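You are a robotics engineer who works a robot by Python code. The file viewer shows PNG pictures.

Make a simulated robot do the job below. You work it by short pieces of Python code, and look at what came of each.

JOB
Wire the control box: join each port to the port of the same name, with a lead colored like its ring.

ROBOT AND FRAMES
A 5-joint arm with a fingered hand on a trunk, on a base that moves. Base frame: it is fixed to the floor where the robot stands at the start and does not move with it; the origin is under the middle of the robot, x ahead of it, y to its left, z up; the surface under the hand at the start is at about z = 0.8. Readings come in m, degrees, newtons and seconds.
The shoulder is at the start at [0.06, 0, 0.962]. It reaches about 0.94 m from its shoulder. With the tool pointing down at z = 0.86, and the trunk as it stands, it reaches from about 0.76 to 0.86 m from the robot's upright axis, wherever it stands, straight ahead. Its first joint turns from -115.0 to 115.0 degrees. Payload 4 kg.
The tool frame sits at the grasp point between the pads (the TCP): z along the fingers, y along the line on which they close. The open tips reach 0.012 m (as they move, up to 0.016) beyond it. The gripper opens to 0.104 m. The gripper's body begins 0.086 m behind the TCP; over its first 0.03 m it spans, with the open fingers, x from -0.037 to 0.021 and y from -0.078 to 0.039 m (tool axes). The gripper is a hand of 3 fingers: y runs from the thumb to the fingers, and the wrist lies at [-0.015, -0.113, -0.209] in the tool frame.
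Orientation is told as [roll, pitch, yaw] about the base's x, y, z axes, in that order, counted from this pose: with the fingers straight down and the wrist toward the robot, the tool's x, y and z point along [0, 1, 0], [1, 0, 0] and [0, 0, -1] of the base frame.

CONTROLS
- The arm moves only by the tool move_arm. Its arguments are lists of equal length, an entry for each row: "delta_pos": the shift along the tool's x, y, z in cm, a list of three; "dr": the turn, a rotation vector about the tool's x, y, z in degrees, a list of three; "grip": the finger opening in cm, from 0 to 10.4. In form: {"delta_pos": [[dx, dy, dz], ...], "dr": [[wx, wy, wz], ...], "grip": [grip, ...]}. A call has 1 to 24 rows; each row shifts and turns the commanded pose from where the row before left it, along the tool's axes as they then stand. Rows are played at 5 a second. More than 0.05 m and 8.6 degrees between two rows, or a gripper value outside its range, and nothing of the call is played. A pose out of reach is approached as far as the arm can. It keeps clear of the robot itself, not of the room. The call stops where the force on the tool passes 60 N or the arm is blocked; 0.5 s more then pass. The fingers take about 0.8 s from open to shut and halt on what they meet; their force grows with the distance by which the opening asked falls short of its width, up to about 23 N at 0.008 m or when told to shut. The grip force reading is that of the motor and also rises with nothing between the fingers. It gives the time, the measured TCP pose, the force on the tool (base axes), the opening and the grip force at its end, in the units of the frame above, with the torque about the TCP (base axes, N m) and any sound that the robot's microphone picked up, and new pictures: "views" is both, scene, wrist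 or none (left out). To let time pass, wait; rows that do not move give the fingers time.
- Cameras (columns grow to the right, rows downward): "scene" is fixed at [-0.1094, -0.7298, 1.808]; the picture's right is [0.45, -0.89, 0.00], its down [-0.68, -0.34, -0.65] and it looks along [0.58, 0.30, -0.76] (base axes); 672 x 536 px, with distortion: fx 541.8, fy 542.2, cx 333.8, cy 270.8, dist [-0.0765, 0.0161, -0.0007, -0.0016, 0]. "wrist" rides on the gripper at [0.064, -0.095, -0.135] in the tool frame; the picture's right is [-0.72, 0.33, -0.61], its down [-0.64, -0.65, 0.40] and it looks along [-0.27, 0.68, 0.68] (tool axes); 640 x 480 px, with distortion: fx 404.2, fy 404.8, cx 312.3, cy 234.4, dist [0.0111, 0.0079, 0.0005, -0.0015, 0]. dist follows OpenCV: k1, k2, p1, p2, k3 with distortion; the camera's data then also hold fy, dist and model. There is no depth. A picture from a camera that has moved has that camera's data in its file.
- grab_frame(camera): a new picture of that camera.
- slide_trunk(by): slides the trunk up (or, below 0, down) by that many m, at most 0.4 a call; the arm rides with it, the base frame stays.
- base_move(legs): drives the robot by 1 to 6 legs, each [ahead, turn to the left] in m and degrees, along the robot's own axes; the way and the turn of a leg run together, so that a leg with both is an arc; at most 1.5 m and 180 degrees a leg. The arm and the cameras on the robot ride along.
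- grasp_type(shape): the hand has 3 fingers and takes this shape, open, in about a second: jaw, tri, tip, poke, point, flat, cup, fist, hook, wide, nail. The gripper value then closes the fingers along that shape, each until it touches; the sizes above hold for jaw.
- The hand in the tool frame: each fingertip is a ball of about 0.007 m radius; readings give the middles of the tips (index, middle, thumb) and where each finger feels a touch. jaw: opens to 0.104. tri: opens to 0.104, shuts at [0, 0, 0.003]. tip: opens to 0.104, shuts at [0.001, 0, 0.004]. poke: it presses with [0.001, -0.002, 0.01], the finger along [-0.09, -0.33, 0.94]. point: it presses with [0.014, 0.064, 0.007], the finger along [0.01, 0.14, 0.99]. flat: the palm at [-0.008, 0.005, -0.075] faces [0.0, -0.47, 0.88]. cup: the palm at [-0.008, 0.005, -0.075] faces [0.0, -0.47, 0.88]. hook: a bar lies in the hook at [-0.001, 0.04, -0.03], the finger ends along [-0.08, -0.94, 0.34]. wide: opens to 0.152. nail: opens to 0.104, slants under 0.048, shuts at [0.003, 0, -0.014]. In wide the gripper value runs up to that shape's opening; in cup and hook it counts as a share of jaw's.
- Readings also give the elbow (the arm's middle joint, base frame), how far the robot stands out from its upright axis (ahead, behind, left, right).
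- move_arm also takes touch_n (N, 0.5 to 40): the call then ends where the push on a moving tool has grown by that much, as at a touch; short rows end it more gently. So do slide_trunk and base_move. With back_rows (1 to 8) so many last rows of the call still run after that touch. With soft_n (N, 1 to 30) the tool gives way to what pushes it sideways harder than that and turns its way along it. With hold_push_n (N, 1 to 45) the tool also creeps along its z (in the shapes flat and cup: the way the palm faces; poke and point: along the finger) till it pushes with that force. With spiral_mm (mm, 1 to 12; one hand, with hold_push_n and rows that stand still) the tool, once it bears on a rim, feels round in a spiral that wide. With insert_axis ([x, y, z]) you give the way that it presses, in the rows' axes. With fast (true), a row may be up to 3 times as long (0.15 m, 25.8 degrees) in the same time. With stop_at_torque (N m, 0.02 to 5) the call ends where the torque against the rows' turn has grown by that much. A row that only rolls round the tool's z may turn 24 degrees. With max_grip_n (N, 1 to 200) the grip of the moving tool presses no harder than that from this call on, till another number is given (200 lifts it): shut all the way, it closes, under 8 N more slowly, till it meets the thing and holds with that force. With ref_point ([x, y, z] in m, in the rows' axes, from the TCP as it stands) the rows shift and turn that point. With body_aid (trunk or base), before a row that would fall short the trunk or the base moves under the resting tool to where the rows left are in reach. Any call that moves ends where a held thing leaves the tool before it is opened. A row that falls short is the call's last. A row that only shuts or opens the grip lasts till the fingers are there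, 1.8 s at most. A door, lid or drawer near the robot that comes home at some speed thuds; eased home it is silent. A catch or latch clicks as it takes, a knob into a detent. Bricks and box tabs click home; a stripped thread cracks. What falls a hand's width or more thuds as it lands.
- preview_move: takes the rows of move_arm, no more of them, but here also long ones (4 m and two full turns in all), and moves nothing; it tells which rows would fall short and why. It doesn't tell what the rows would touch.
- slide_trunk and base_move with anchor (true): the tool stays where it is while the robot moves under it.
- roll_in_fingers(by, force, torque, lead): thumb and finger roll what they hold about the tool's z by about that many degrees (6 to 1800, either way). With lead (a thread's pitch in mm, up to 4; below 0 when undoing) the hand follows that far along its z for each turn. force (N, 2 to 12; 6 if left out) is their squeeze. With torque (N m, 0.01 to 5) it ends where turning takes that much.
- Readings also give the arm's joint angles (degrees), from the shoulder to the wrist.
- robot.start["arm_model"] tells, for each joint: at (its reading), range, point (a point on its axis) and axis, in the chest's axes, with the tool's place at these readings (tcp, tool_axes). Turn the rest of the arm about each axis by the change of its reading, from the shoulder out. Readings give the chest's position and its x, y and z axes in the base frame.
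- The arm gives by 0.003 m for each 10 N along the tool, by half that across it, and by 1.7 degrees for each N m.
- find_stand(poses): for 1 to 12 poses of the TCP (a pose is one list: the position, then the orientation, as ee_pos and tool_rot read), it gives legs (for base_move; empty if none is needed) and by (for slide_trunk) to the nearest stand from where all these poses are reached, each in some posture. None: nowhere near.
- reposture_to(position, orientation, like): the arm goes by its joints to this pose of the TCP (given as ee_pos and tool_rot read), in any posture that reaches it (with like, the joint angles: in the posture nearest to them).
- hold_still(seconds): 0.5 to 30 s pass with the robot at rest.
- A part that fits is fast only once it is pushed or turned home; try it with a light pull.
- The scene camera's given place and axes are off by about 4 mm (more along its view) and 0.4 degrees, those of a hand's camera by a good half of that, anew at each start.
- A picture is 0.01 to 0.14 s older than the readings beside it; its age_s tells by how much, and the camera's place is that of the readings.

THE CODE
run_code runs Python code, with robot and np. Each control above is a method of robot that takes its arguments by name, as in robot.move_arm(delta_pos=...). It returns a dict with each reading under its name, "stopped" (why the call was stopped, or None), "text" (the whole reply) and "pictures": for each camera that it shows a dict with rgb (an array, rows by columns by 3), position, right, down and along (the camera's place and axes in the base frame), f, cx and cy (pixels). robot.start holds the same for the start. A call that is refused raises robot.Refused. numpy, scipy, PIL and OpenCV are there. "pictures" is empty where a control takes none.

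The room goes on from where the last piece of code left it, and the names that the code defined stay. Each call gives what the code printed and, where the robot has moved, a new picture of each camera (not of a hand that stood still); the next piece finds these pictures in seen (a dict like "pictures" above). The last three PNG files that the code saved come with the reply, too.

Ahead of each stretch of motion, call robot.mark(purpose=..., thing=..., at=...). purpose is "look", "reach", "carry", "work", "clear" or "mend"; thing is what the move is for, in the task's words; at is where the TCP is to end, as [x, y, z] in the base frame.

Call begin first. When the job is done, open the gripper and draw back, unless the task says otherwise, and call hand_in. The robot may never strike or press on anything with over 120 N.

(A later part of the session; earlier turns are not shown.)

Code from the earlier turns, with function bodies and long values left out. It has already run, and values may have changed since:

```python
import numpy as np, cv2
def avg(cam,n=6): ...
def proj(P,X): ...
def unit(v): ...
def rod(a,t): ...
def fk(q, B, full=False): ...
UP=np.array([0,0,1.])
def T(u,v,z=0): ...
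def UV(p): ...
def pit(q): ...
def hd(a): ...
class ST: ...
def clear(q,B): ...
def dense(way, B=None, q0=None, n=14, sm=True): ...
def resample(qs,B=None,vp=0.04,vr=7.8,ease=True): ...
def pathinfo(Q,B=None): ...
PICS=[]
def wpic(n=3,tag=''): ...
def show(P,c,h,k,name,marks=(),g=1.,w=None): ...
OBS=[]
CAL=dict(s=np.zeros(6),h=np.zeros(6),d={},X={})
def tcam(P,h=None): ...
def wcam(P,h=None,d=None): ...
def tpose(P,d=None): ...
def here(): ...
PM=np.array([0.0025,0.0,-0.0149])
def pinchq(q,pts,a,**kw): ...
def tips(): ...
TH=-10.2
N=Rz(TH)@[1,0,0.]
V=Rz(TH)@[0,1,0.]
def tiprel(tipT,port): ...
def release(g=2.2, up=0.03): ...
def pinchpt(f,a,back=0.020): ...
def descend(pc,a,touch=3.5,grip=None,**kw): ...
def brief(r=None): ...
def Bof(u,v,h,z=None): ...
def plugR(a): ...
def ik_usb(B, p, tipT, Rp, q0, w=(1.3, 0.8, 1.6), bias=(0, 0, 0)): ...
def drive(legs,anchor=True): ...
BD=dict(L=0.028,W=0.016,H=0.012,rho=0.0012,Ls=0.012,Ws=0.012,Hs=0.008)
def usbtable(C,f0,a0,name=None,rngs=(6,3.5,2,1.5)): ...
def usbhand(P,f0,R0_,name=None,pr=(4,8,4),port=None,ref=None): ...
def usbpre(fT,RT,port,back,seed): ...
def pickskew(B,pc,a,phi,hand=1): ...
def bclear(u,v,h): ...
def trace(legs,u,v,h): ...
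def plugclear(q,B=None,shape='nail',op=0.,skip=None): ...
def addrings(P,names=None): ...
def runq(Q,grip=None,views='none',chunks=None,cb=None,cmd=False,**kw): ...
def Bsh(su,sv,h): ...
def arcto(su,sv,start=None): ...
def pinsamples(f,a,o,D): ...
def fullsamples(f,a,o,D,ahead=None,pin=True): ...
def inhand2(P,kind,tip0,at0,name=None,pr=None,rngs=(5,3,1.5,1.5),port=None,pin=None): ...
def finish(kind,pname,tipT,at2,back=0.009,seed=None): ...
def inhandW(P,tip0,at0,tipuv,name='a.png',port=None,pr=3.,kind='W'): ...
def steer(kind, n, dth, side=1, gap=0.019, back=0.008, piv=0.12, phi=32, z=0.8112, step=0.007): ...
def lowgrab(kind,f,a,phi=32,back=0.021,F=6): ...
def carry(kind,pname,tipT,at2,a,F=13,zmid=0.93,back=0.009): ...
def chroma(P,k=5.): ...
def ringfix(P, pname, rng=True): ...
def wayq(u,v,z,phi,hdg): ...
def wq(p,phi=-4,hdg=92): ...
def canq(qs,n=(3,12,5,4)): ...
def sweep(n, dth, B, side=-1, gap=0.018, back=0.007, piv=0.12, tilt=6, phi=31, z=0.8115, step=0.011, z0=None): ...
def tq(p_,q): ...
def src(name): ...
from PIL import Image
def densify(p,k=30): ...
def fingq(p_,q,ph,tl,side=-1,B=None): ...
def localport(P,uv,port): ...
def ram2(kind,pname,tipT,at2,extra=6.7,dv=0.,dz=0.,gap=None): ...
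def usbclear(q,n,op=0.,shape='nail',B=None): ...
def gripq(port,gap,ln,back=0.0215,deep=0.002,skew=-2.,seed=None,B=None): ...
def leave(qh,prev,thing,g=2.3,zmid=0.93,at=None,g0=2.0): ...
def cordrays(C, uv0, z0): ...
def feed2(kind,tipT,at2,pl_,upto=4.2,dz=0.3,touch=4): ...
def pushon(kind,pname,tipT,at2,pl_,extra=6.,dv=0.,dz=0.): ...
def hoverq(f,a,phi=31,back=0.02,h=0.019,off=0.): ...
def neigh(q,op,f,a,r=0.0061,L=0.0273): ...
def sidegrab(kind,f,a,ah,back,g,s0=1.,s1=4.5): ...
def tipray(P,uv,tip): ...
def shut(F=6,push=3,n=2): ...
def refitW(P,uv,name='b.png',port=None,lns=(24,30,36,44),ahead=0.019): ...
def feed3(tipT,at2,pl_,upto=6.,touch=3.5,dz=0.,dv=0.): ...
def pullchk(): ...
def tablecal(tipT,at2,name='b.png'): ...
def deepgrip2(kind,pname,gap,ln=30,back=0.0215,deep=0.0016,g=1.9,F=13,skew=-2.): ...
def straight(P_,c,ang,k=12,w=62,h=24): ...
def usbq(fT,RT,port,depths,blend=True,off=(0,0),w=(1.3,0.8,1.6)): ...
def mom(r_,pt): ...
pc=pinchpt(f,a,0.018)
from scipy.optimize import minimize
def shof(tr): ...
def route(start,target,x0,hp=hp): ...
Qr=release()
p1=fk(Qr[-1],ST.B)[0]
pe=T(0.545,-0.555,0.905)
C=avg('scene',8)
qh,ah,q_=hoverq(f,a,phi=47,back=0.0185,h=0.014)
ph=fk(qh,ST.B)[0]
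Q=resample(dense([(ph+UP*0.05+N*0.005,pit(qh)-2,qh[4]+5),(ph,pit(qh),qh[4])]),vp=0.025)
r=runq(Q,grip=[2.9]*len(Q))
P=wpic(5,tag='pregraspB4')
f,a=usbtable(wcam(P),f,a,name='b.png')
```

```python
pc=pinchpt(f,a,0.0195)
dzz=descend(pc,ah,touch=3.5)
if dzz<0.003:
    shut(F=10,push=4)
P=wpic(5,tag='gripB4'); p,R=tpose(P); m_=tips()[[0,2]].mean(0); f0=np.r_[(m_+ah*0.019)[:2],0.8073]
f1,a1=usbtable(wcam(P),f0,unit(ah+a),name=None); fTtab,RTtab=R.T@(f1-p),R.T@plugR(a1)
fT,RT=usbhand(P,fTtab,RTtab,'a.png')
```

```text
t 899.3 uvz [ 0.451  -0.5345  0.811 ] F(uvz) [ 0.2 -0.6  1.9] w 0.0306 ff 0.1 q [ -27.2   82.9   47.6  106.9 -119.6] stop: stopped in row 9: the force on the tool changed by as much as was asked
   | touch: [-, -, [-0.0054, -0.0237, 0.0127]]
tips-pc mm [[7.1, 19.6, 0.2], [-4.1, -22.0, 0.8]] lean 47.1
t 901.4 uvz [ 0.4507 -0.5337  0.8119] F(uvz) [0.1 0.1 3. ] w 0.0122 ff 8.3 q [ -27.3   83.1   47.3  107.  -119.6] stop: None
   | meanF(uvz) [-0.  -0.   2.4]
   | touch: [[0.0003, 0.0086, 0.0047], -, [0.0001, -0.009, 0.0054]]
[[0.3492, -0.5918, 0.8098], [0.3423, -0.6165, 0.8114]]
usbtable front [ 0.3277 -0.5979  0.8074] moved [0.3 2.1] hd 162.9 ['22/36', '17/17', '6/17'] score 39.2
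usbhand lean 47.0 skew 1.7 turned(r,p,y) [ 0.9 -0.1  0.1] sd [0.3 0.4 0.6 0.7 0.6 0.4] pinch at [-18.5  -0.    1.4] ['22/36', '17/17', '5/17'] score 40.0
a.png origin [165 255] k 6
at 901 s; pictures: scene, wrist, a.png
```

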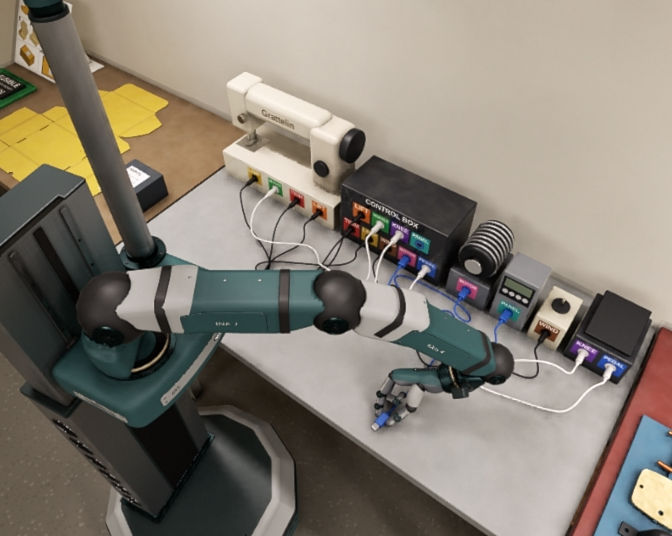

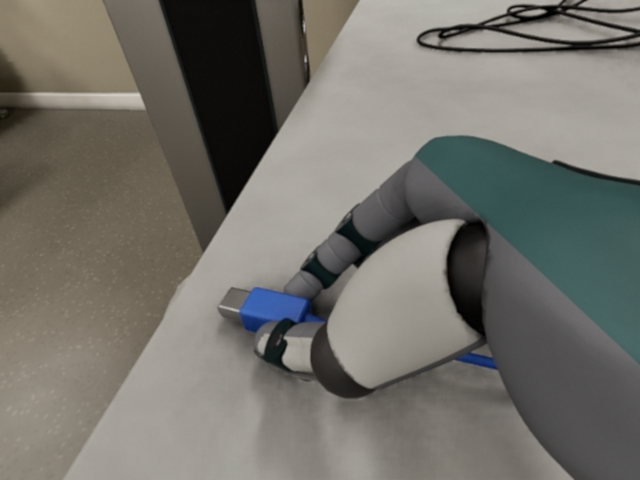

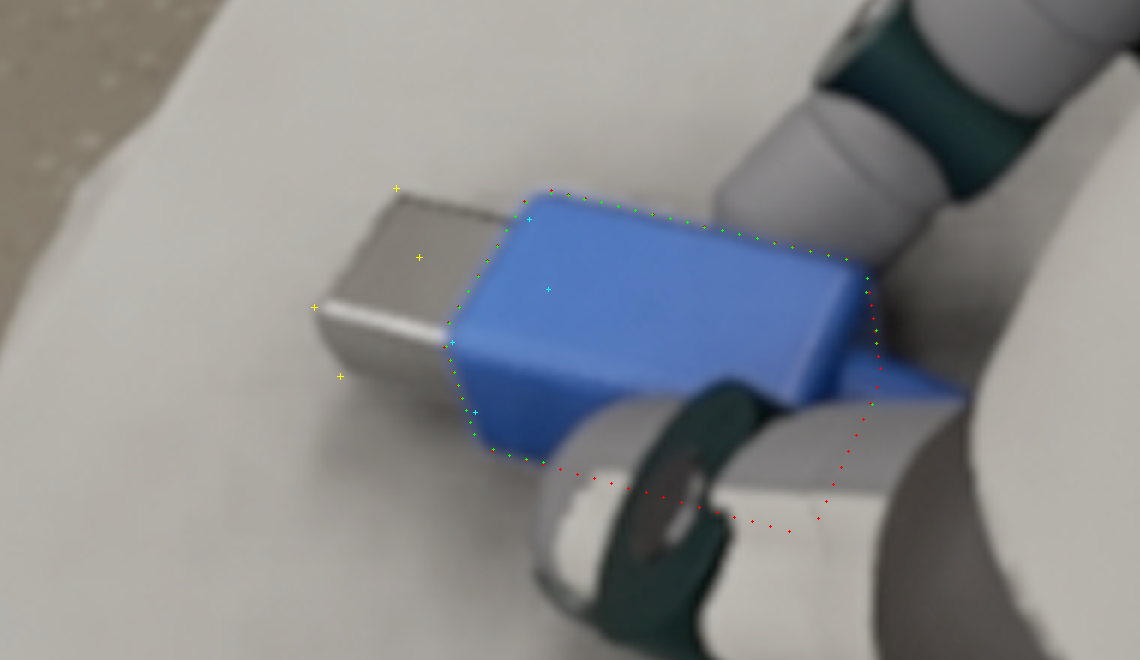

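```python
port=CAL['X']['bPANEL']; tipU=fT+RT[:,0]*BD['Ls']
for su,sv in ((0.183,0.18),(0.185,0.16),(0.19,0.14),(0.18,0.15)):
    B=Bof(su-0.06,sv,0.)
    for d in (0.,0.010):
        q,ep,eo=ik_usb(B,port+N*d,tipU,RT,np.array([43,70,60,0,60.])); print(su,sv,d,q.round(),round(ep,1),eo.round(1),np.round(clear(q,B),3),plugclear(q,B,shape='tip'))
st=(*UV(ST.B[:3])[:2],ST.B[3]-TH)
for tg in ((0.187,0.17),(0.19,0.16)):
    for x0 in ([-0.28,0.25,0.06,0.6],[-0.29,0.25,0.05,0.,0.6],[-0.29,0.25,0.05,0.4,0.2]): route(st,np.array(tg),np.array(x0),hp=np.array([0.525,-0.35]))
```

```text
0.183 0.18 0.0 [46. 65. 65. -8. 58.] 0.0 [-0.5  1.4 -0.8] [0.052 6.   ] (np.float64(0.0188), 't1', 'bKNEE')
0.183 0.18 0.01 [46. 66. 63. -7. 58.] 0.0 [-0.4  1.  -0.5] [0.042 6.   ] (np.float64(0.0167), 't1', 'bKNEE')
0.185 0.16 0.0 [ 46.  63.  71. -11.  59.] 0.0 [-0.2  0.7 -0.4] [0.052 6.   ] (np.float64(0.0189), 't1', 'bKNEE')
0.185 0.16 0.01 [ 45.  64.  69. -10.  59.] 0.0 [-0.1  0.2 -0.1] [0.042 6.   ] (np.float64(0.017), 't1', 'bKNEE')
0.19 0.14 0.0 [ 45.  60.  77. -15.  59.] 0.0 [-0.  0. -0.] [0.052 6.   ] (np.float64(0.019), 't1', 'bKNEE')
0.19 0.14 0.01 [ 44.  61.  74. -14.  60.] 0.0 [ 0.2 -0.4  0.2] [0.043 6.   ] (np.float64(0.0172), 't1', 'bKNEE')
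0.18 0.15 0.0 [ 45.  62.  72. -12.  59.] 0.0 [-0.  0. -0.] [0.052 6.   ] (np.float64(0.019), 't1', 'bKNEE')
0.18 0.15 0.01 [ 44.  64.  70. -11.  60.] 0.0 [ 0.1 -0.4  0.2] [0.043 6.   ] (np.float64(0.0172), 't1', 'bKNEE')
legs [[-0.291, 26.771], [0.067, 79.889]] end [ 0.134  0.142 28.167] shoulder [0.187 0.17 ] clear 0.014 maxd 0.620 cost 1.79
legs [[-0.291, 26.814], [0.0, 59.75], [0.055, 0.0]] end [0.128 0.162 8.071] shoulder [0.187 0.17 ] clear 0.014 maxd 0.645 cost 1.56
legs [[-0.288, 26.625], [0.0, 61.485], [0.053, 0.002]] end [0.127 0.161 9.619] shoulder [0.187 0.171] clear 0.014 maxd 0.644 cost 1.57
legs [[-0.291, 26.774], [0.067, 73.34]] end [ 0.134  0.138 21.621] shoulder [0.19 0.16] clear 0.014 maxd 0.617 cost 1.72
legs [[-0.29, 26.807], [0.0, 54.734], [0.056, 0.0]] end [0.13  0.156 3.048] shoulder [0.19  0.159] clear 0.014 maxd 0.640 cost 1.51
legs [[-0.29, 26.776], [0.0, 54.731], [0.056, 0.001]] end [0.13  0.156 3.015] shoulder [0.19  0.159] clear 0.014 maxd 0.640 cost 1.51
at 901 s; pictures: none, as the robot has not moved
```

```python
p0=here()[0]; pe=T(0.54,-0.37,0.90)
Ql=pinchq(ST.q,[here()[0]+here()[1]@PM+UP*h for h in (0.005,0.014)],ah)
Q=np.r_[Ql,resample(dense([(p0+UP*0.05+N*0.015+V*0.01,pit(ST.q)-4,ST.q[4]+8),(pe,180.,-30.)],q0=Ql[-1]),vp=0.02)]; pathinfo(Q[2:]); print(Q[-1].round())
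robot.mark(purpose='carry',thing='blue lead plug to the PANEL port of the control box',at=[float(x) for x in pe])
r=runq(Q,max_grip_n=13); brief(); P=wpic(5,tag='parkB4c'); fT,RT=usbhand(P,fT,RT,'a.png',ref=RTtab)
C=avg('scene',8); show(C,(460,330),80,5,'b.png',w=125)
```

```text
rows 14 min clear 0.045 part 6 row 0 qmin [ -48.   31.   52.   33. -117.] qmax [-28.  79. 117. 106. -30.]
[-48.  31. 117.  33. -30.]
t 905.7 uvz [ 0.539  -0.3704  0.8984] F(uvz) [-0.1  0.2 -0.1] w 0.0102 ff 5.6 q [-47.9  30.9 116.5  32.7 -29.9] stop: None
   | touch: [[0.0, 0.0093, 0.0035], -, [0.0015, -0.0079, 0.0032]]
usbhand lean 44.1 skew 0.4 turned(r,p,y) [ 0.7 -3.   1.4] sd [0.3 0.4 0.6 0.8 0.6 0.4] pinch at [-18.7  -0.1   1.6] ['22/36', '17/17', '6/17'] score 39.6
a.png origin [165 256] k 6
b.png origin 335 250 k 5
at 906 s; pictures: scene, wrist, a.png, b.png
```

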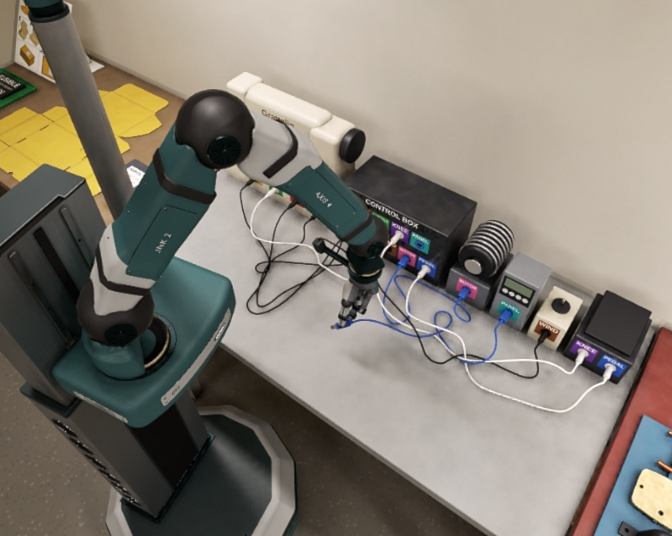

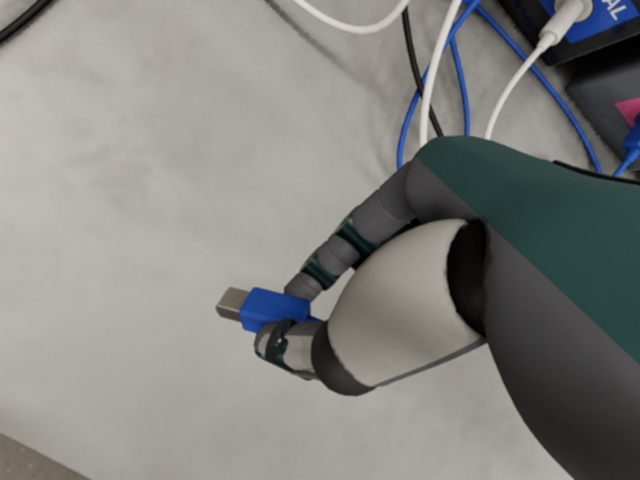

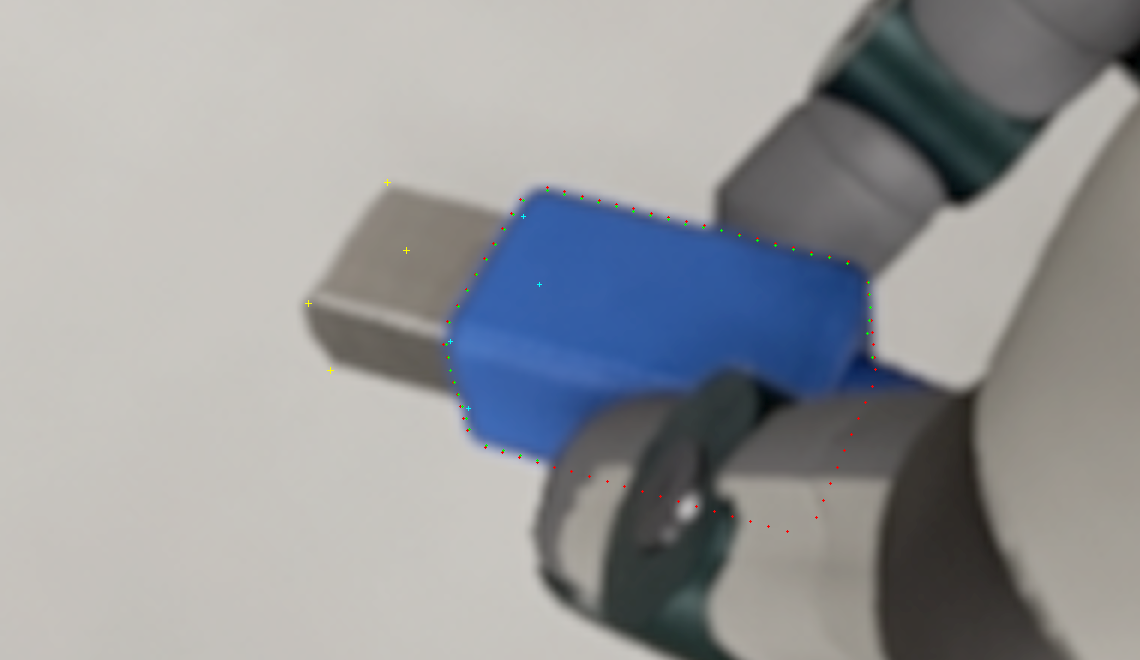

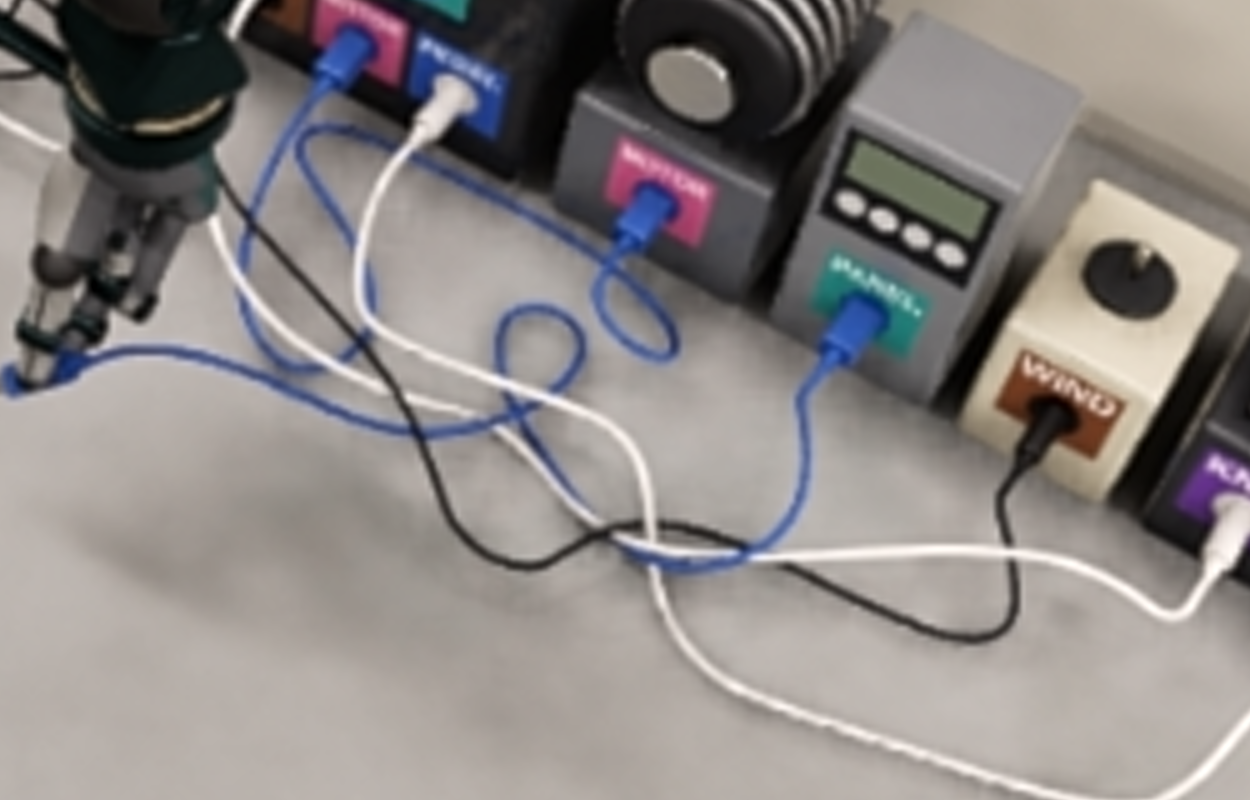

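```python
st=(*UV(ST.B[:3])[:2],ST.B[3]-TH); L_=route(st,np.array([0.188,0.165]),np.array([-0.291,0.268,0.067,0.75]),hp=UV(here()[0])[:2])
robot.mark(purpose='carry',thing='blue lead plug to the PANEL port of the control box',at=[float(x) for x in here()[0]])
r=drive(L_,anchor=True); P=wpic(5,tag='parkB4d'); fT,RT=usbhand(P,fT,RT,'a.png',ref=RTtab)
```

```text
legs [[-0.291, 26.775], [0.066, 76.466]] end [ 0.133  0.14  24.746] shoulder [0.188 0.165] clear 0.014 maxd 0.641 cost 1.75
t 923.3 uvz [ 0.5518 -0.3604  0.8974] F(uvz) [ 0.1  0.1 -0.6] w 0.0113 ff 6.1 q [ 79.7  69.1  41.9  69.  -53.8] stop: None
   | touch: [[0.0002, 0.0078, 0.0041], -, [0.0009, -0.0074, 0.0029]]
centre [0.13  0.139 1.14 ] hd 26.3 shoulder [0.184 0.166 1.14 ]
usbhand lean 36.7 skew -1.2 turned(r,p,y) [  0.4 -10.4   3. ] sd [0.3 0.4 0.6 1.  0.6 0.4] pinch at [-18.2  -0.2   2.1] ['24/36', '17/17', '8/17'] score 41.0
a.png origin [163 254] k 6
at 923 s; pictures: scene, wrist, a.png
```

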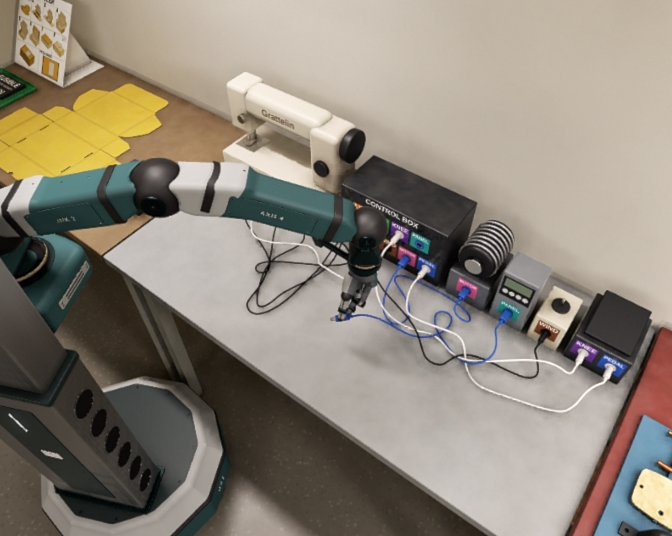

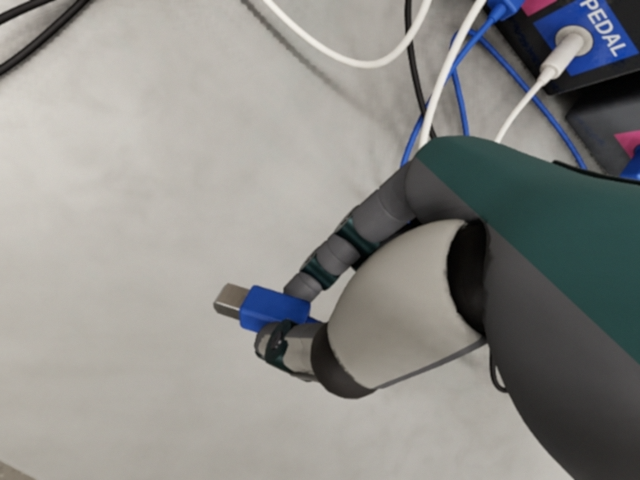

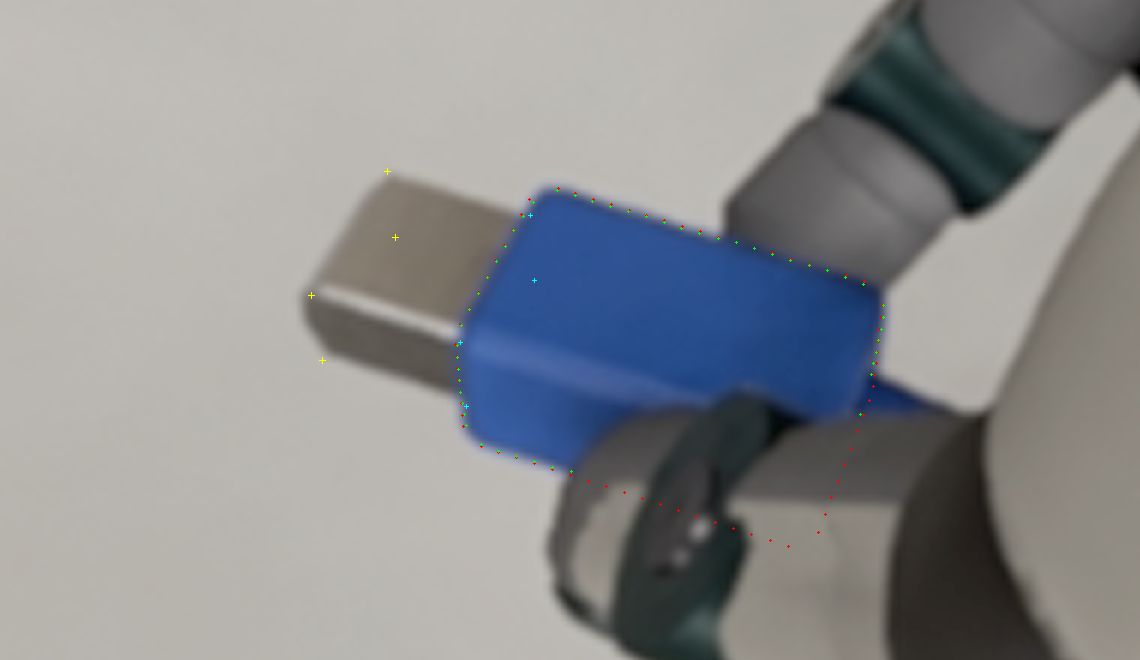

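```python
def releanR(fT,RT,dl):
    ft=np.array(ST.r['fingertips']); mid=(ft[0]+ft[2])/2; Rr=rod(RT[:,1],np.radians(dl)); return mid+Rr@(fT-mid),Rr@RT
for dl in (0,3,6,10):
    f_,R_=releanR(fT,RT,dl); tp=f_+R_[:,0]*BD['Ls']; print('lean %.1f'%np.degrees(np.arctan2(R_[2,0],R_[0,0])))
    for w in ((1.3,0.8,1.6),(3,0.4,3)):
        q,ep,eo=ik_usb(ST.B,port,tp,R_,np.array([68,65,70,-10,60.]),w=w); print('  ',w,q.round(),round(ep,1),eo.round(1),np.round(clear(q,ST.B),3),plugclear(q,shape='tip'))
C=avg('scene',8); show(C,(400,280),70,6,'b.png',w=100)
```

```text
lean 36.7
   (1.3, 0.8, 1.6) [72. 64. 66. -2. 58.] 0.0 [ 2.3 -5.7  2.7] [0.05 6.  ] (np.float64(0.0211), 't1', 'bKNEE')
   (3, 0.4, 3) [ 72.  64.  70. -13.  62.] 0.0 [  0.3 -12.4   0.5] [0.055 5.   ] (np.float64(0.0152), 't1', 'bKNEE')
lean 39.7
   (1.3, 0.8, 1.6) [72. 64. 67. -5. 59.] 0.0 [ 1.7 -4.4  2.1] [0.051 6.   ] (np.float64(0.0206), 't1', 'bKNEE')
   (3, 0.4, 3) [ 72.  64.  70. -13.  62.] 0.0 [ 0.2 -9.7  0.4] [0.055 5.   ] (np.float64(0.0158), 't1', 'bKNEE')
lean 42.7
   (1.3, 0.8, 1.6) [72. 64. 68. -8. 60.] 0.0 [ 1.2 -3.   1.6] [0.053 6.   ] (np.float64(0.02), 't1', 'bKNEE')
   (3, 0.4, 3) [ 72.  64.  70. -14.  63.] 0.0 [ 0.1 -7.   0.3] [0.055 5.   ] (np.float64(0.0165), 't1', 'bKNEE')
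lean 46.7
   (1.3, 0.8, 1.6) [ 72.  64.  70. -11.  62.] 0.0 [ 0.5 -1.4  0.8] [0.055 6.   ] (np.float64(0.0192), 't1', 'bKNEE')
   (3, 0.4, 3) [ 72.  64.  71. -14.  63.] 0.0 [ 0.1 -3.4  0.1] [0.056 5.   ] (np.float64(0.0174), 't1', 'bKNEE')
b.png origin 300 210 k 6
at 923 s; pictures: b.png
```

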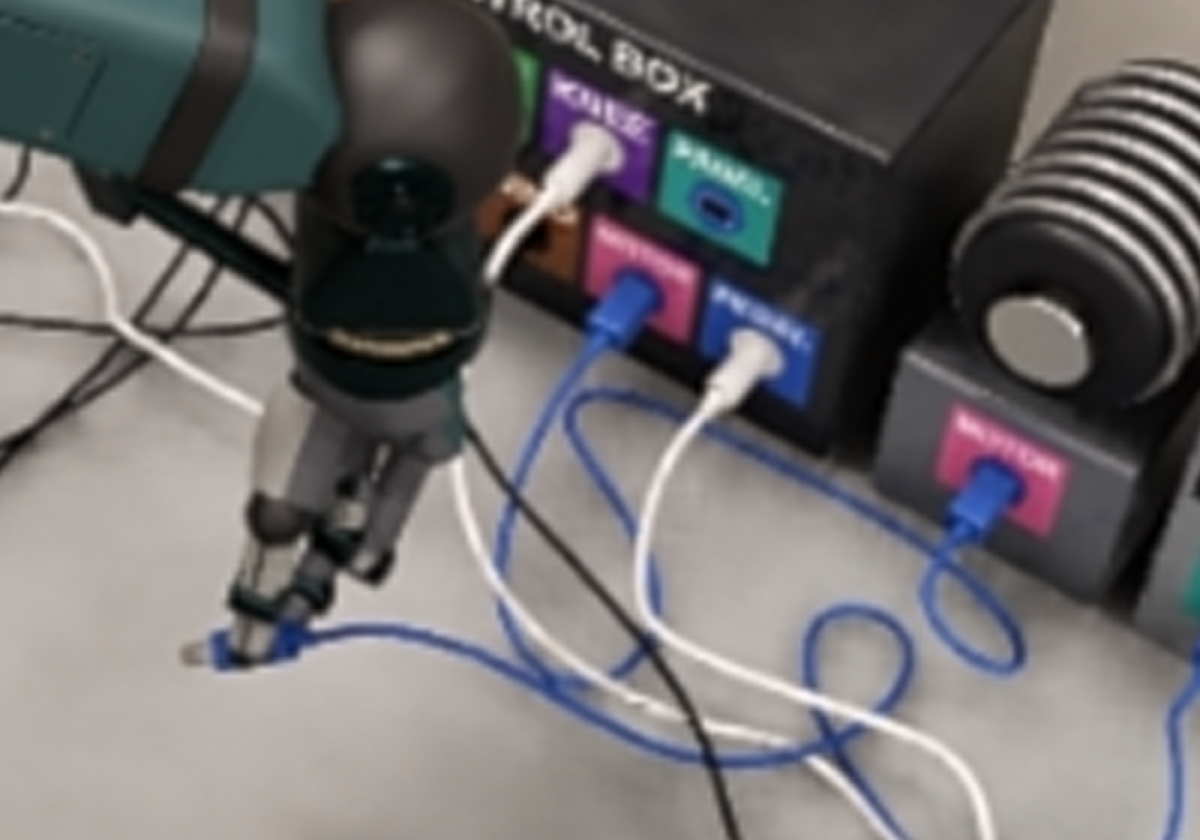

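```python
f_,R_=releanR(fT,RT,5); qp,qi=usbpre(f_,R_,port,0.015,np.array([72,64,68,-8,60.])); pp=fk(qp,ST.B)[0]; q0=ST.q
way=[(T(0.62,-0.385,0.925),pit(q0)-20,q0[4]+62),(pp-N*0.05+UP*0.018-V*0.005,pit(qp)+5,qp[4]-8),(pp,pit(qp),qp[4])]
Q=resample(dense(way),vp=0.025); pathinfo(Q); print([plugclear(q,shape='tip')[0] for q in Q[-5:]])
robot.mark(purpose='carry',thing='blue lead plug to the PANEL port of the control box',at=[float(x) for x in pp])
r=runq(Q,max_grip_n=14); brief(); P=wpic(6,tag='preB4'); addrings(P); fT,RT=usbhand(P,f_,R_,'a.png',ref=RTtab,port=port)
```

```text
pre [73. 62. 71. -8. 59.] rot err [ 1.1 -2.9  1.4] home [71. 66. 63. -5. 61.] [ 1.7 -4.2  2.2] pos err 0.0 0.0 clear (np.float64(0.03353935713236335), 6)
rows 18 min clear 0.067 part 6 row 17 qmin [ 73.  55.  42.  -8. -49.] qmax [80. 69. 76. 68. 59.]
[np.float64(0.0786), np.float64(0.064), np.float64(0.0465), np.float64(0.0301), np.float64(0.024)]
t 927.3 uvz [ 0.755  -0.3834  0.9141] F(uvz) [-0.  -0.5  0.3] w 0.0104 ff 6.1 q [73.  61.6 71.5 -8.3 58.8] stop: None
   | touch: [[0.0008, 0.0088, 0.0043], -, [0.0005, -0.0078, 0.003]]
rings [('bPANEL', [-0.3, -1.6], 1.0)]
usbhand lean 29.6 skew -2.2 turned(r,p,y) [  0.7 -17.5   4.1] sd [0.3 0.5 0.7 1.8 0.7 0.4] pinch at [-18.5   0.3   1.6] ['22/36', '10/17', '6/17'] score 30.3
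   tip-port [-15.    1.6   8. ] rot err (roll,pitch,yaw) [  1.2 -15.1   2.5]
a.png origin [162 252] k 6
at 927 s; pictures: scene, wrist, a.png
```

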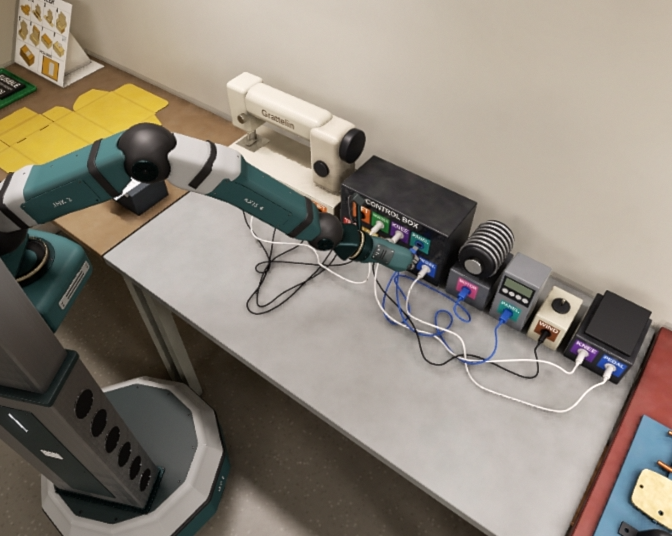

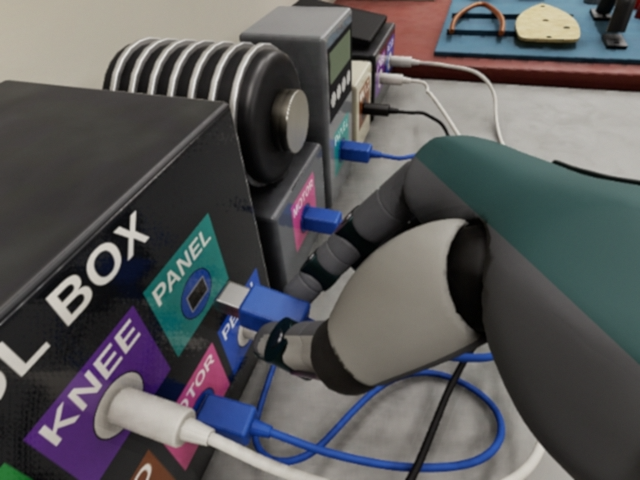

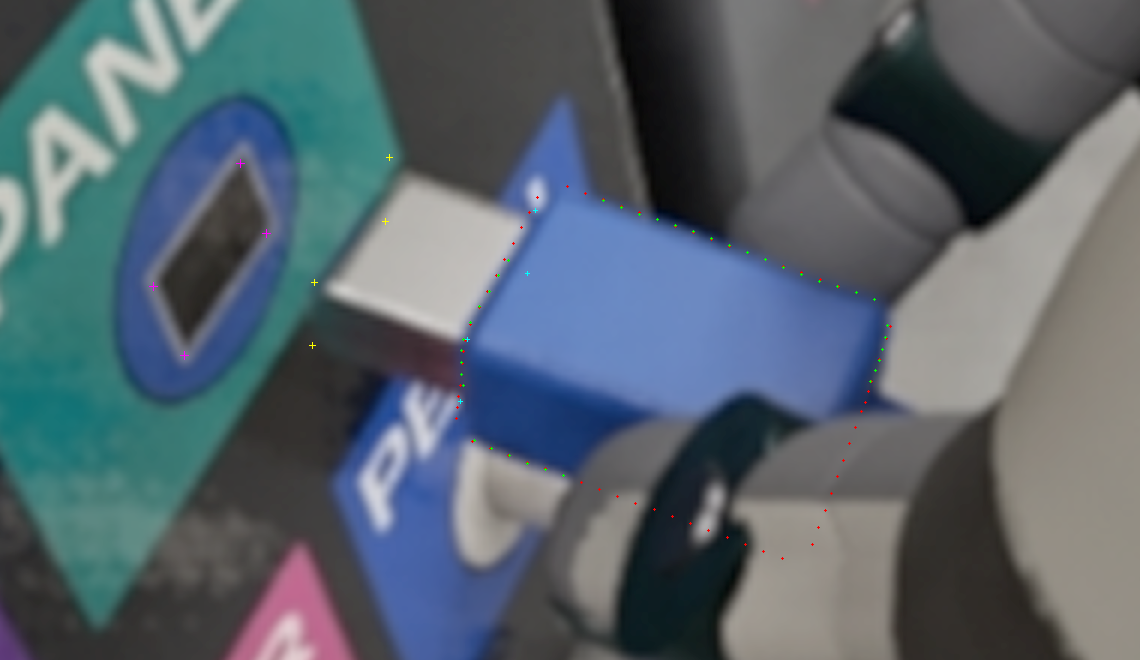

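```python
P=wpic(10,tag='preB4'); show(P,(258,300),38,12,'b.png',w=50,g=0.8)
for dl in (0,3,6):
    f_,R_=releanR(fT,RT,dl); usbhand(P,f_,R_,None,ref=RTtab,port=port)
for dl in (0,3):
  f_,R_=releanR(fT,RT,dl); tp=f_+R_[:,0]*BD['Ls']
  for w in ((1.3,0.8,1.6),(2,0.6,2.2),(3,0.4,3)):
    q,ep,eo=ik_usb(ST.B,port,tp,R_,ST.q,w=w); print('  ',dl,w,q.round(),round(ep,1),eo.round(1),np.round(clear(q,ST.B),3),plugclear(q,shape='tip'))
print(ST.r['fingertips'])
```

```text
b.png origin 208 262 k 12
usbhand lean 29.8 skew -2.0 turned(r,p,y) [  0.6 -17.2   3.9] sd [0.3 0.5 0.7 1.7 0.7 0.4] pinch at [-18.5   0.3   1.7] ['22/36', '10/17', '6/17'] score 30.4
   tip-port [-15.    1.4   7.8] rot err (roll,pitch,yaw) [  1.2 -14.8   2.3]
usbhand lean 29.8 skew -2.0 turned(r,p,y) [  0.8 -17.2   4. ] sd [0.3 0.5 0.7 1.8 0.7 0.4] pinch at [-18.5   0.3   1.7] ['22/36', '10/17', '6/17'] score 30.4
   tip-port [-15.    1.4   7.8] rot err (roll,pitch,yaw) [  1.4 -14.8   2.4]
usbhand lean 29.8 skew -2.0 turned(r,p,y) [  0.8 -17.2   4. ] sd [0.3 0.5 0.7 1.8 0.7 0.4] pinch at [-18.5   0.3   1.7] ['22/36', '10/17', '6/17'] score 30.4
   tip-port [-15.    1.4   7.8] rot err (roll,pitch,yaw) [  1.4 -14.8   2.4]
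   0 (1.3, 0.8, 1.6) [72. 65. 62.  3. 57.] 0.0 [  4.2 -10.1   4.2] [0.048 6.   ] (np.float64(0.0217), 't1', 'bKNEE')
   0 (2, 0.6, 2.2) [72. 65. 67. -7. 60.] 0.0 [  1.8 -16.2   2.3] [0.052 6.   ] (np.float64(0.0163), 't1', 'bKNEE')
   0 (3, 0.4, 3) [ 72.  65.  70. -15.  64.] 0.0 [  0.5 -21.    0.8] [0.054 5.   ] (np.float64(0.0127), 't1', 'bKNEE')
   3 (1.3, 0.8, 1.6) [72. 65. 64.  1. 58.] 0.0 [ 3.5 -8.6  3.7] [0.049 6.   ] (np.float64(0.0213), 't1', 'bKNEE')
   3 (2, 0.6, 2.2) [72. 65. 68. -9. 61.] 0.0 [  1.5 -14.    2.1] [0.053 6.   ] (np.float64(0.0165), 't1', 'bKNEE')
   3 (3, 0.4, 3) [ 72.  65.  70. -15.  64.] 0.0 [  0.4 -18.3   0.7] [0.055 5.   ] (np.float64(0.0132), 't1', 'bKNEE')
[[0.0001, 0.0131, 0.0042], [-0.0071, -0.0016, -0.059], [0.0025, -0.0142, 0.0032]]
at 927 s; pictures: b.png
```

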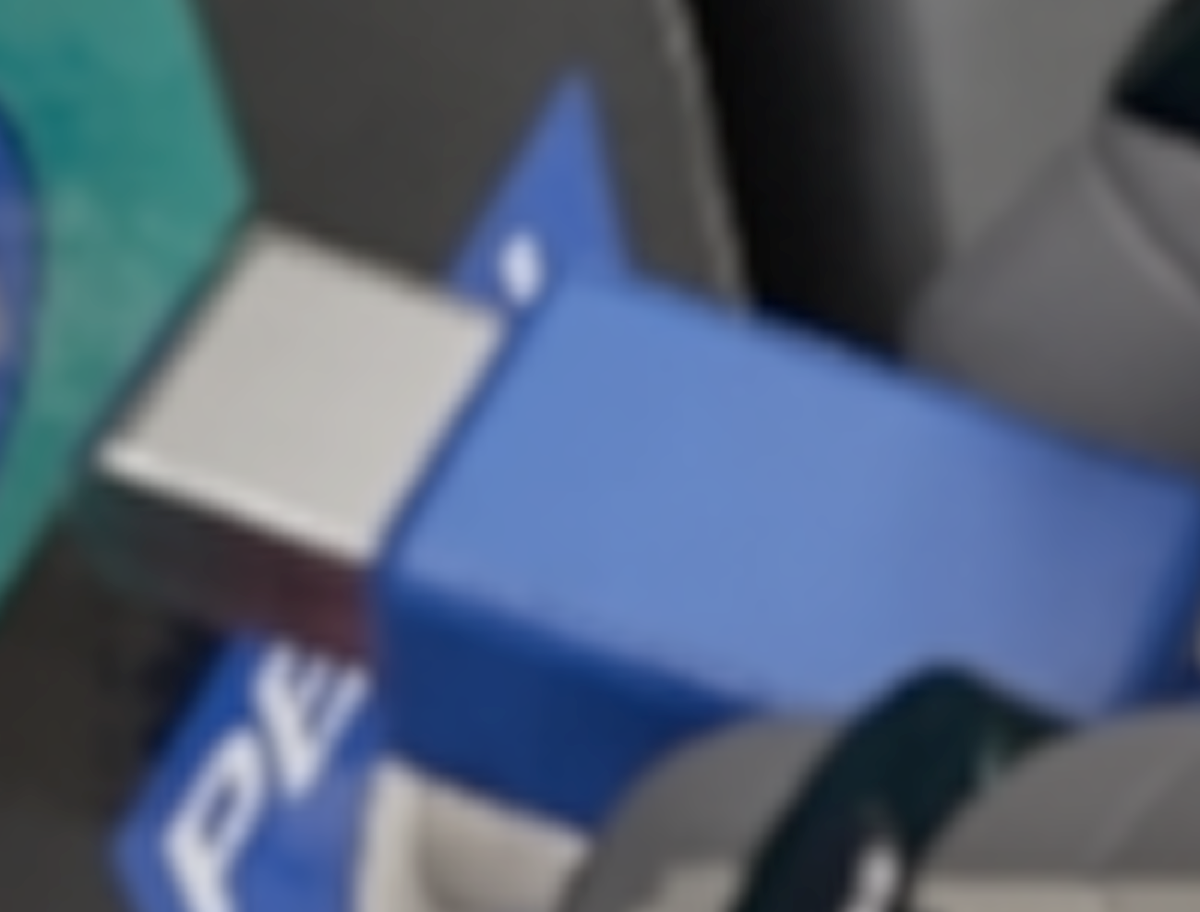

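```python
addrings(P); o=[o for o in OBS if o[0]==P['id'] and o[1]=='bPANEL'][0]; pl_=localport(P,o[2],port); fT,RT=usbhand(P,fT,RT,None,ref=RTtab,port=pl_)
W1=(1.8,0.65,2.1)
Q=usbq(fT,RT,pl_,[-13,-9,-5.5,-3.8,-3.8],off=(0,0),w=W1)
robot.mark(purpose='work',thing='blue lead plug into the PANEL port of the control box',at=[float(x) for x in here()[0]+N*0.027])
r=runq(Q); brief(); P=wpic(8,tag='nearB4'); addrings(P); fT,RT=usbhand(P,fT,RT,'a.png',ref=RTtab,port=pl_)
```

```text
rings [('bPANEL', [-0.3, -1.6], 1.0)]
local shift [ 0.3 -0.5  0.5]
usbhand lean 29.8 skew -2.0 turned(r,p,y) [  0.6 -17.2   3.9] sd [0.3 0.5 0.7 1.7 0.7 0.4] pinch at [-18.5   0.3   1.7] ['22/36', '10/17', '6/17'] score 30.4
   tip-port [-15.3   1.9   7.3] rot err (roll,pitch,yaw) [  1.2 -14.8   2.3]
tip now [-15.3   1.9   7.3] end rot err [  2.2 -14.2   2.5] q [72.4 64.1 67.  -5.2 59.2] clear [0.055 6.   ] (np.float64(0.0191), 't1', 'bKNEE')
t 928.7 uvz [ 0.7669 -0.3859  0.9063] F(uvz) [-0.4 -0.4 -0.1] w 0.0104 ff 6.2 q [72.5 64.2 67.1 -5.4 59.1] stop: None
   | touch: [[0.0015, 0.0083, 0.0041], -, [0.0006, -0.008, 0.0029]]
rings [('bPANEL', [0.1, 0.0], 0.82)]
usbhand lean 29.9 skew -0.9 turned(r,p,y) [  2.5 -17.1   3.1] sd [0.3 0.4 0.7 1.9 0.6 0.4] pinch at [-18.5   0.1   1.5] ['12/36', '13/17', '6/17'] score 23.5
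   tip-port [-3.7 -1.2 -1. ] rot err (roll,pitch,yaw) [  4.  -14.2   1.6]
a.png origin [163 252] k 6
at 929 s; pictures: scene, wrist, a.png
```

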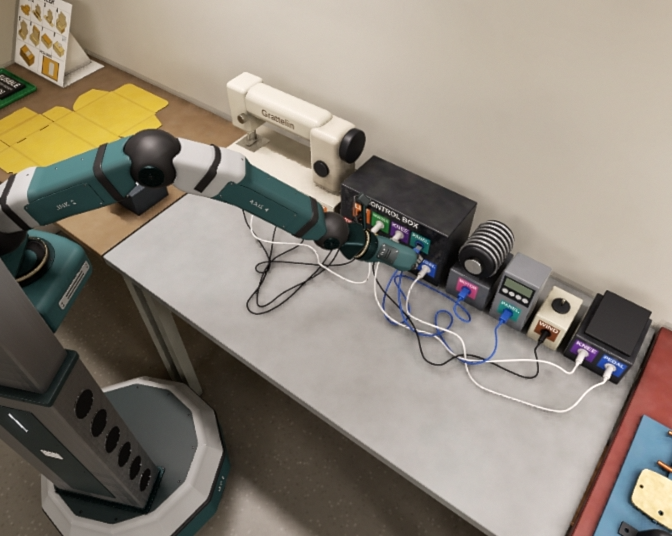

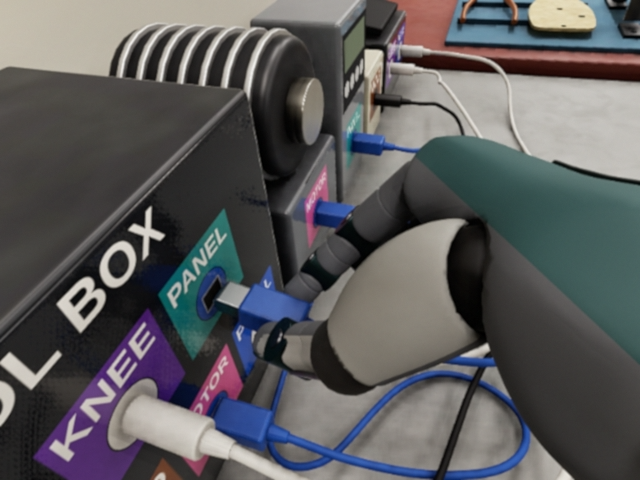

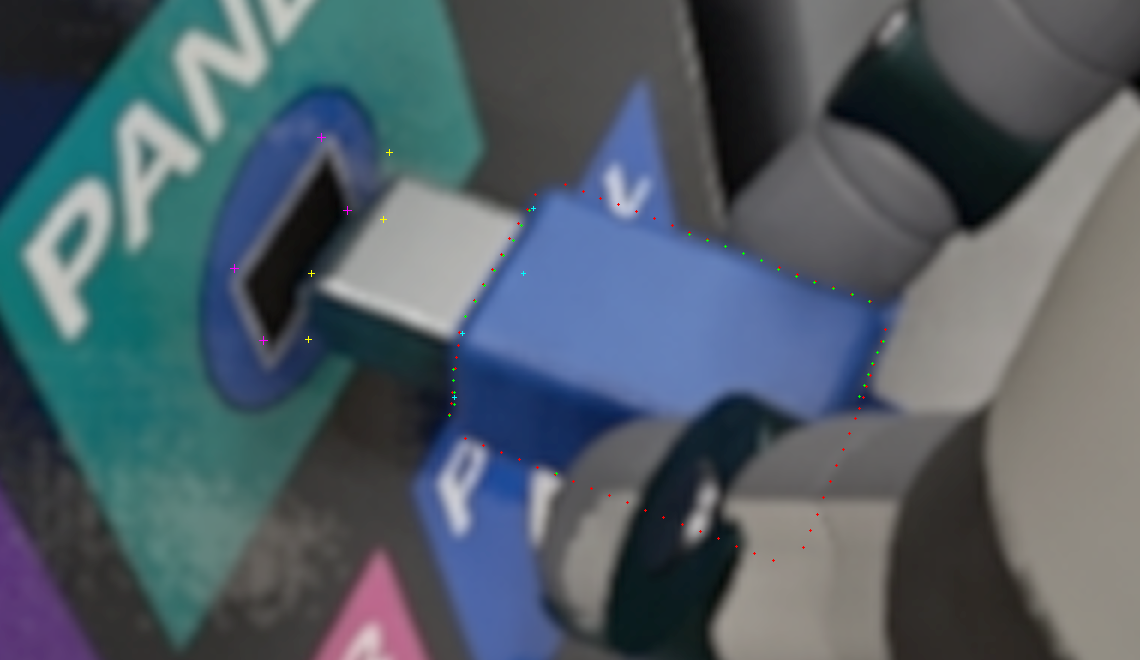

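```python
Pn=wpic(14,tag='nearB4'); Pd=[P_ for P_ in PICS if P_['tag']=='parkB4d'][-1]; Pp=[P_ for P_ in PICS if P_['tag']=='preB4'][-1]
f_,R_=releanR(fTtab,RTtab,-10); fD,RD=usbhand(Pd,f_,R_,None,ref=RTtab)
fP,RP=usbhand(Pp,fT,RT,None,ref=RTtab)
def wire(P_,f,R,k=10,c=(262,305),w=52,h=36):
    im=show(P_,c,h,k,None,w=w,g=0.8); C_=tcam(P_); x0=int(round(c[0]-w)); y0=int(round(c[1]-h))
    def seg(A,B_,col):
        for t in np.linspace(0,1,9):
            uv=proj(C_,f+R@(np.array(A)*(1-t)+np.array(B_)*t)/1000)[0]; cv2.circle(im,(int(round((uv[0]-x0)*k+(k-1)/2)),int(round((uv[1]-y0)*k+(k-1)/2))),1,col,-1)
    Wh,Hh=7.58-.35,6.77-.35
    for sy,sz in ((-1,1),(1,1),(1,-1)):
        seg((0,sy*5.8,sz*3.8),(11.5,sy*5.8,sz*3.8),(255,255,0)); seg((0,sy*Wh,sz*Hh),(-27,sy*Wh,sz*Hh),(255,0,0))
    seg((11.3,-5.8,3.8),(11.3,5.8,3.8),(255,255,0)); seg((11.3,5.8,-3.8),(11.3,5.8,3.8),(255,255,0))
    for x in (-.35,-26.8): seg((x,-Wh,Hh),(x,Wh,Hh),(255,0,0)); seg((x,Wh,-Hh),(x,Wh,Hh),(255,0,0))
    return im
Image.fromarray(np.vstack([wire(Pd,fD,RD),wire(Pn,fP,RP)])).save('a.png')
```

```text
usbhand lean 36.8 skew -1.1 turned(r,p,y) [  0.7 -10.2   2.9] sd [0.3 0.4 0.6 1.  0.6 0.4] pinch at [-18.2  -0.2   2. ] ['24/36', '17/17', '7/17'] score 40.6
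usbhand lean 29.8 skew -1.9 turned(r,p,y) [  1.  -17.2   4. ] sd [0.3 0.4 0.7 1.7 0.7 0.4] pinch at [-18.5   0.3   1.7] ['22/36', '10/17', '6/17'] score 30.4
at 929 s; pictures: a.png
```

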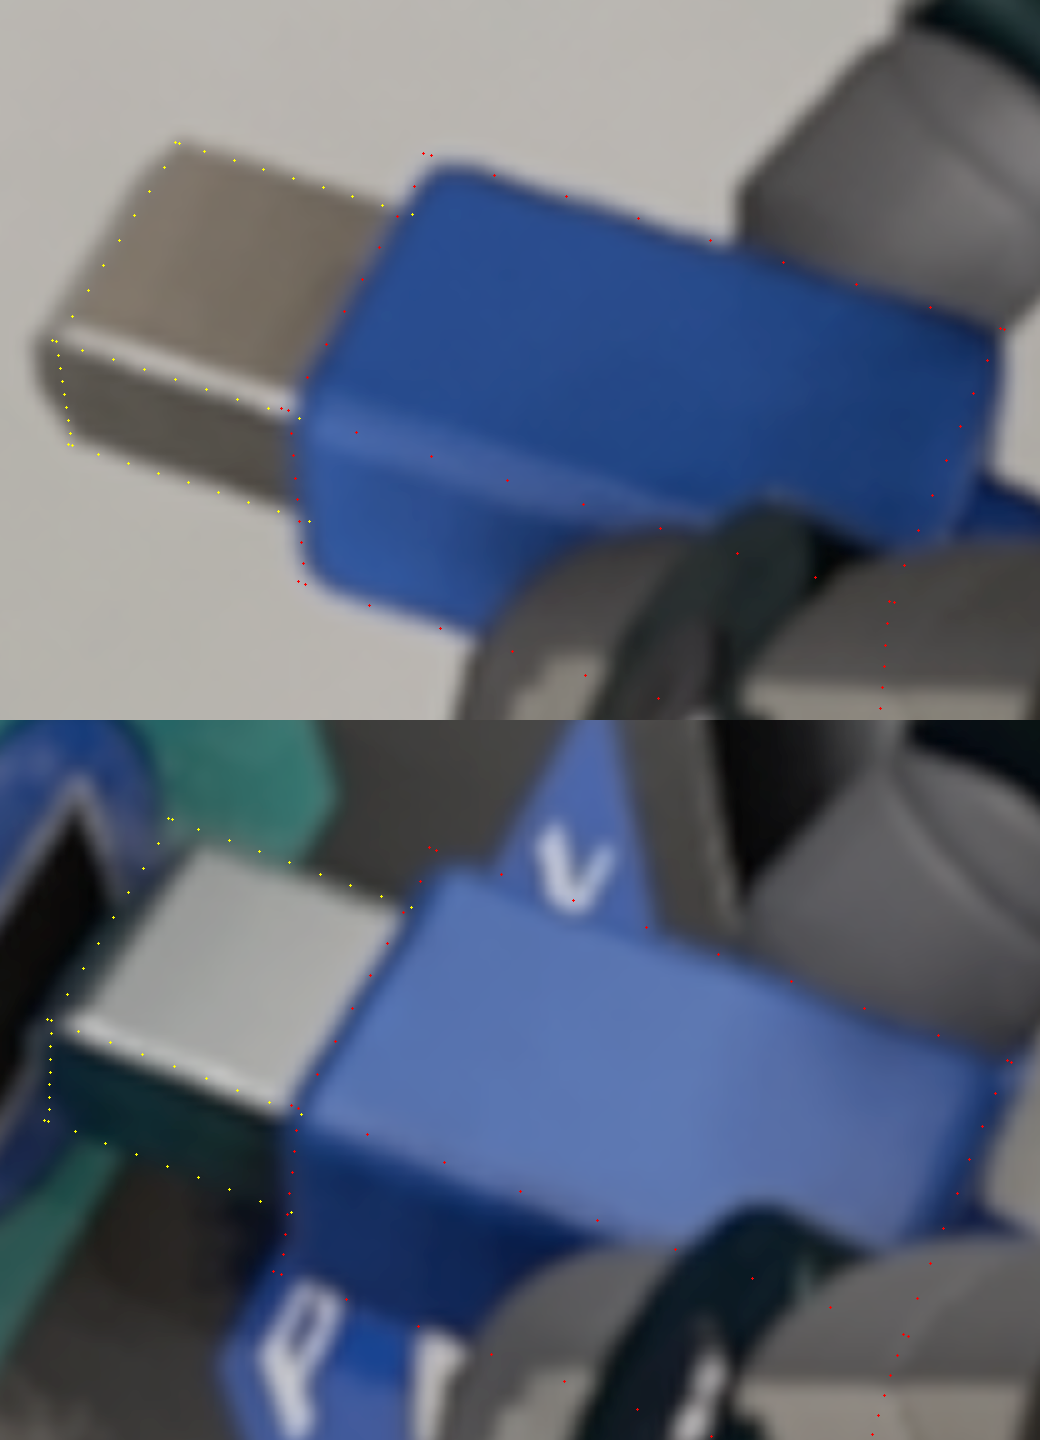

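```python
fT,RT=releanR(fP,RP,1.5); P=Pn; addrings(P); o=[o for o in OBS if o[0]==P['id'] and o[1]=='bPANEL'][0]; pl_=localport(P,o[2],port)
Q=usbq(fT,RT,pl_,[-3,-1.8,-0.7,0.4,1.5,2.6,3.6],off=(0,0.2),w=W1)
r=runq(Q,touch_n=2.5,max_grip_n=7); brief(); P=wpic(10,tag='hookB4'); print(tiprel(fT+RT[:,0]*BD['Ls'],pl_),mom(ST.r,pl_))
Image.fromarray(wire(P,fT,RT,k=11,c=(255,303),w=55,h=38)).save('a.png')
```

```text
rings [('bPANEL', [0.1, -0.0], 0.82)]
local shift [-0. -0. -0.]
tip now [-3.2 -1.2 -1.4] end rot err [  2.2 -13.9   2.6] q [72.  65.  66.1 -6.2 59.9] clear [0.048 6.   ] (np.float64(0.0168), 't1', 'bKNEE')
t 930.5 uvz [ 0.7707 -0.3842  0.9069] F(uvz) [-0.6 -0.3 -0.9] w 0.0107 ff 4.1 q [72.3 64.3 67.1 -6.  59.6] stop: stopped in row 6: the force on the tool changed by as much as was asked
   | touch: [[0.0003, 0.0081, 0.0038], -, [0.0009, -0.008, 0.0028]]
[0.2 0.9 0.5] ('F', array([-0.6, -0.3, -0.9]), 'M@mouth', array([-0.013, -0.009, -0.011]))
at 930 s; pictures: scene, wrist, a.png
```

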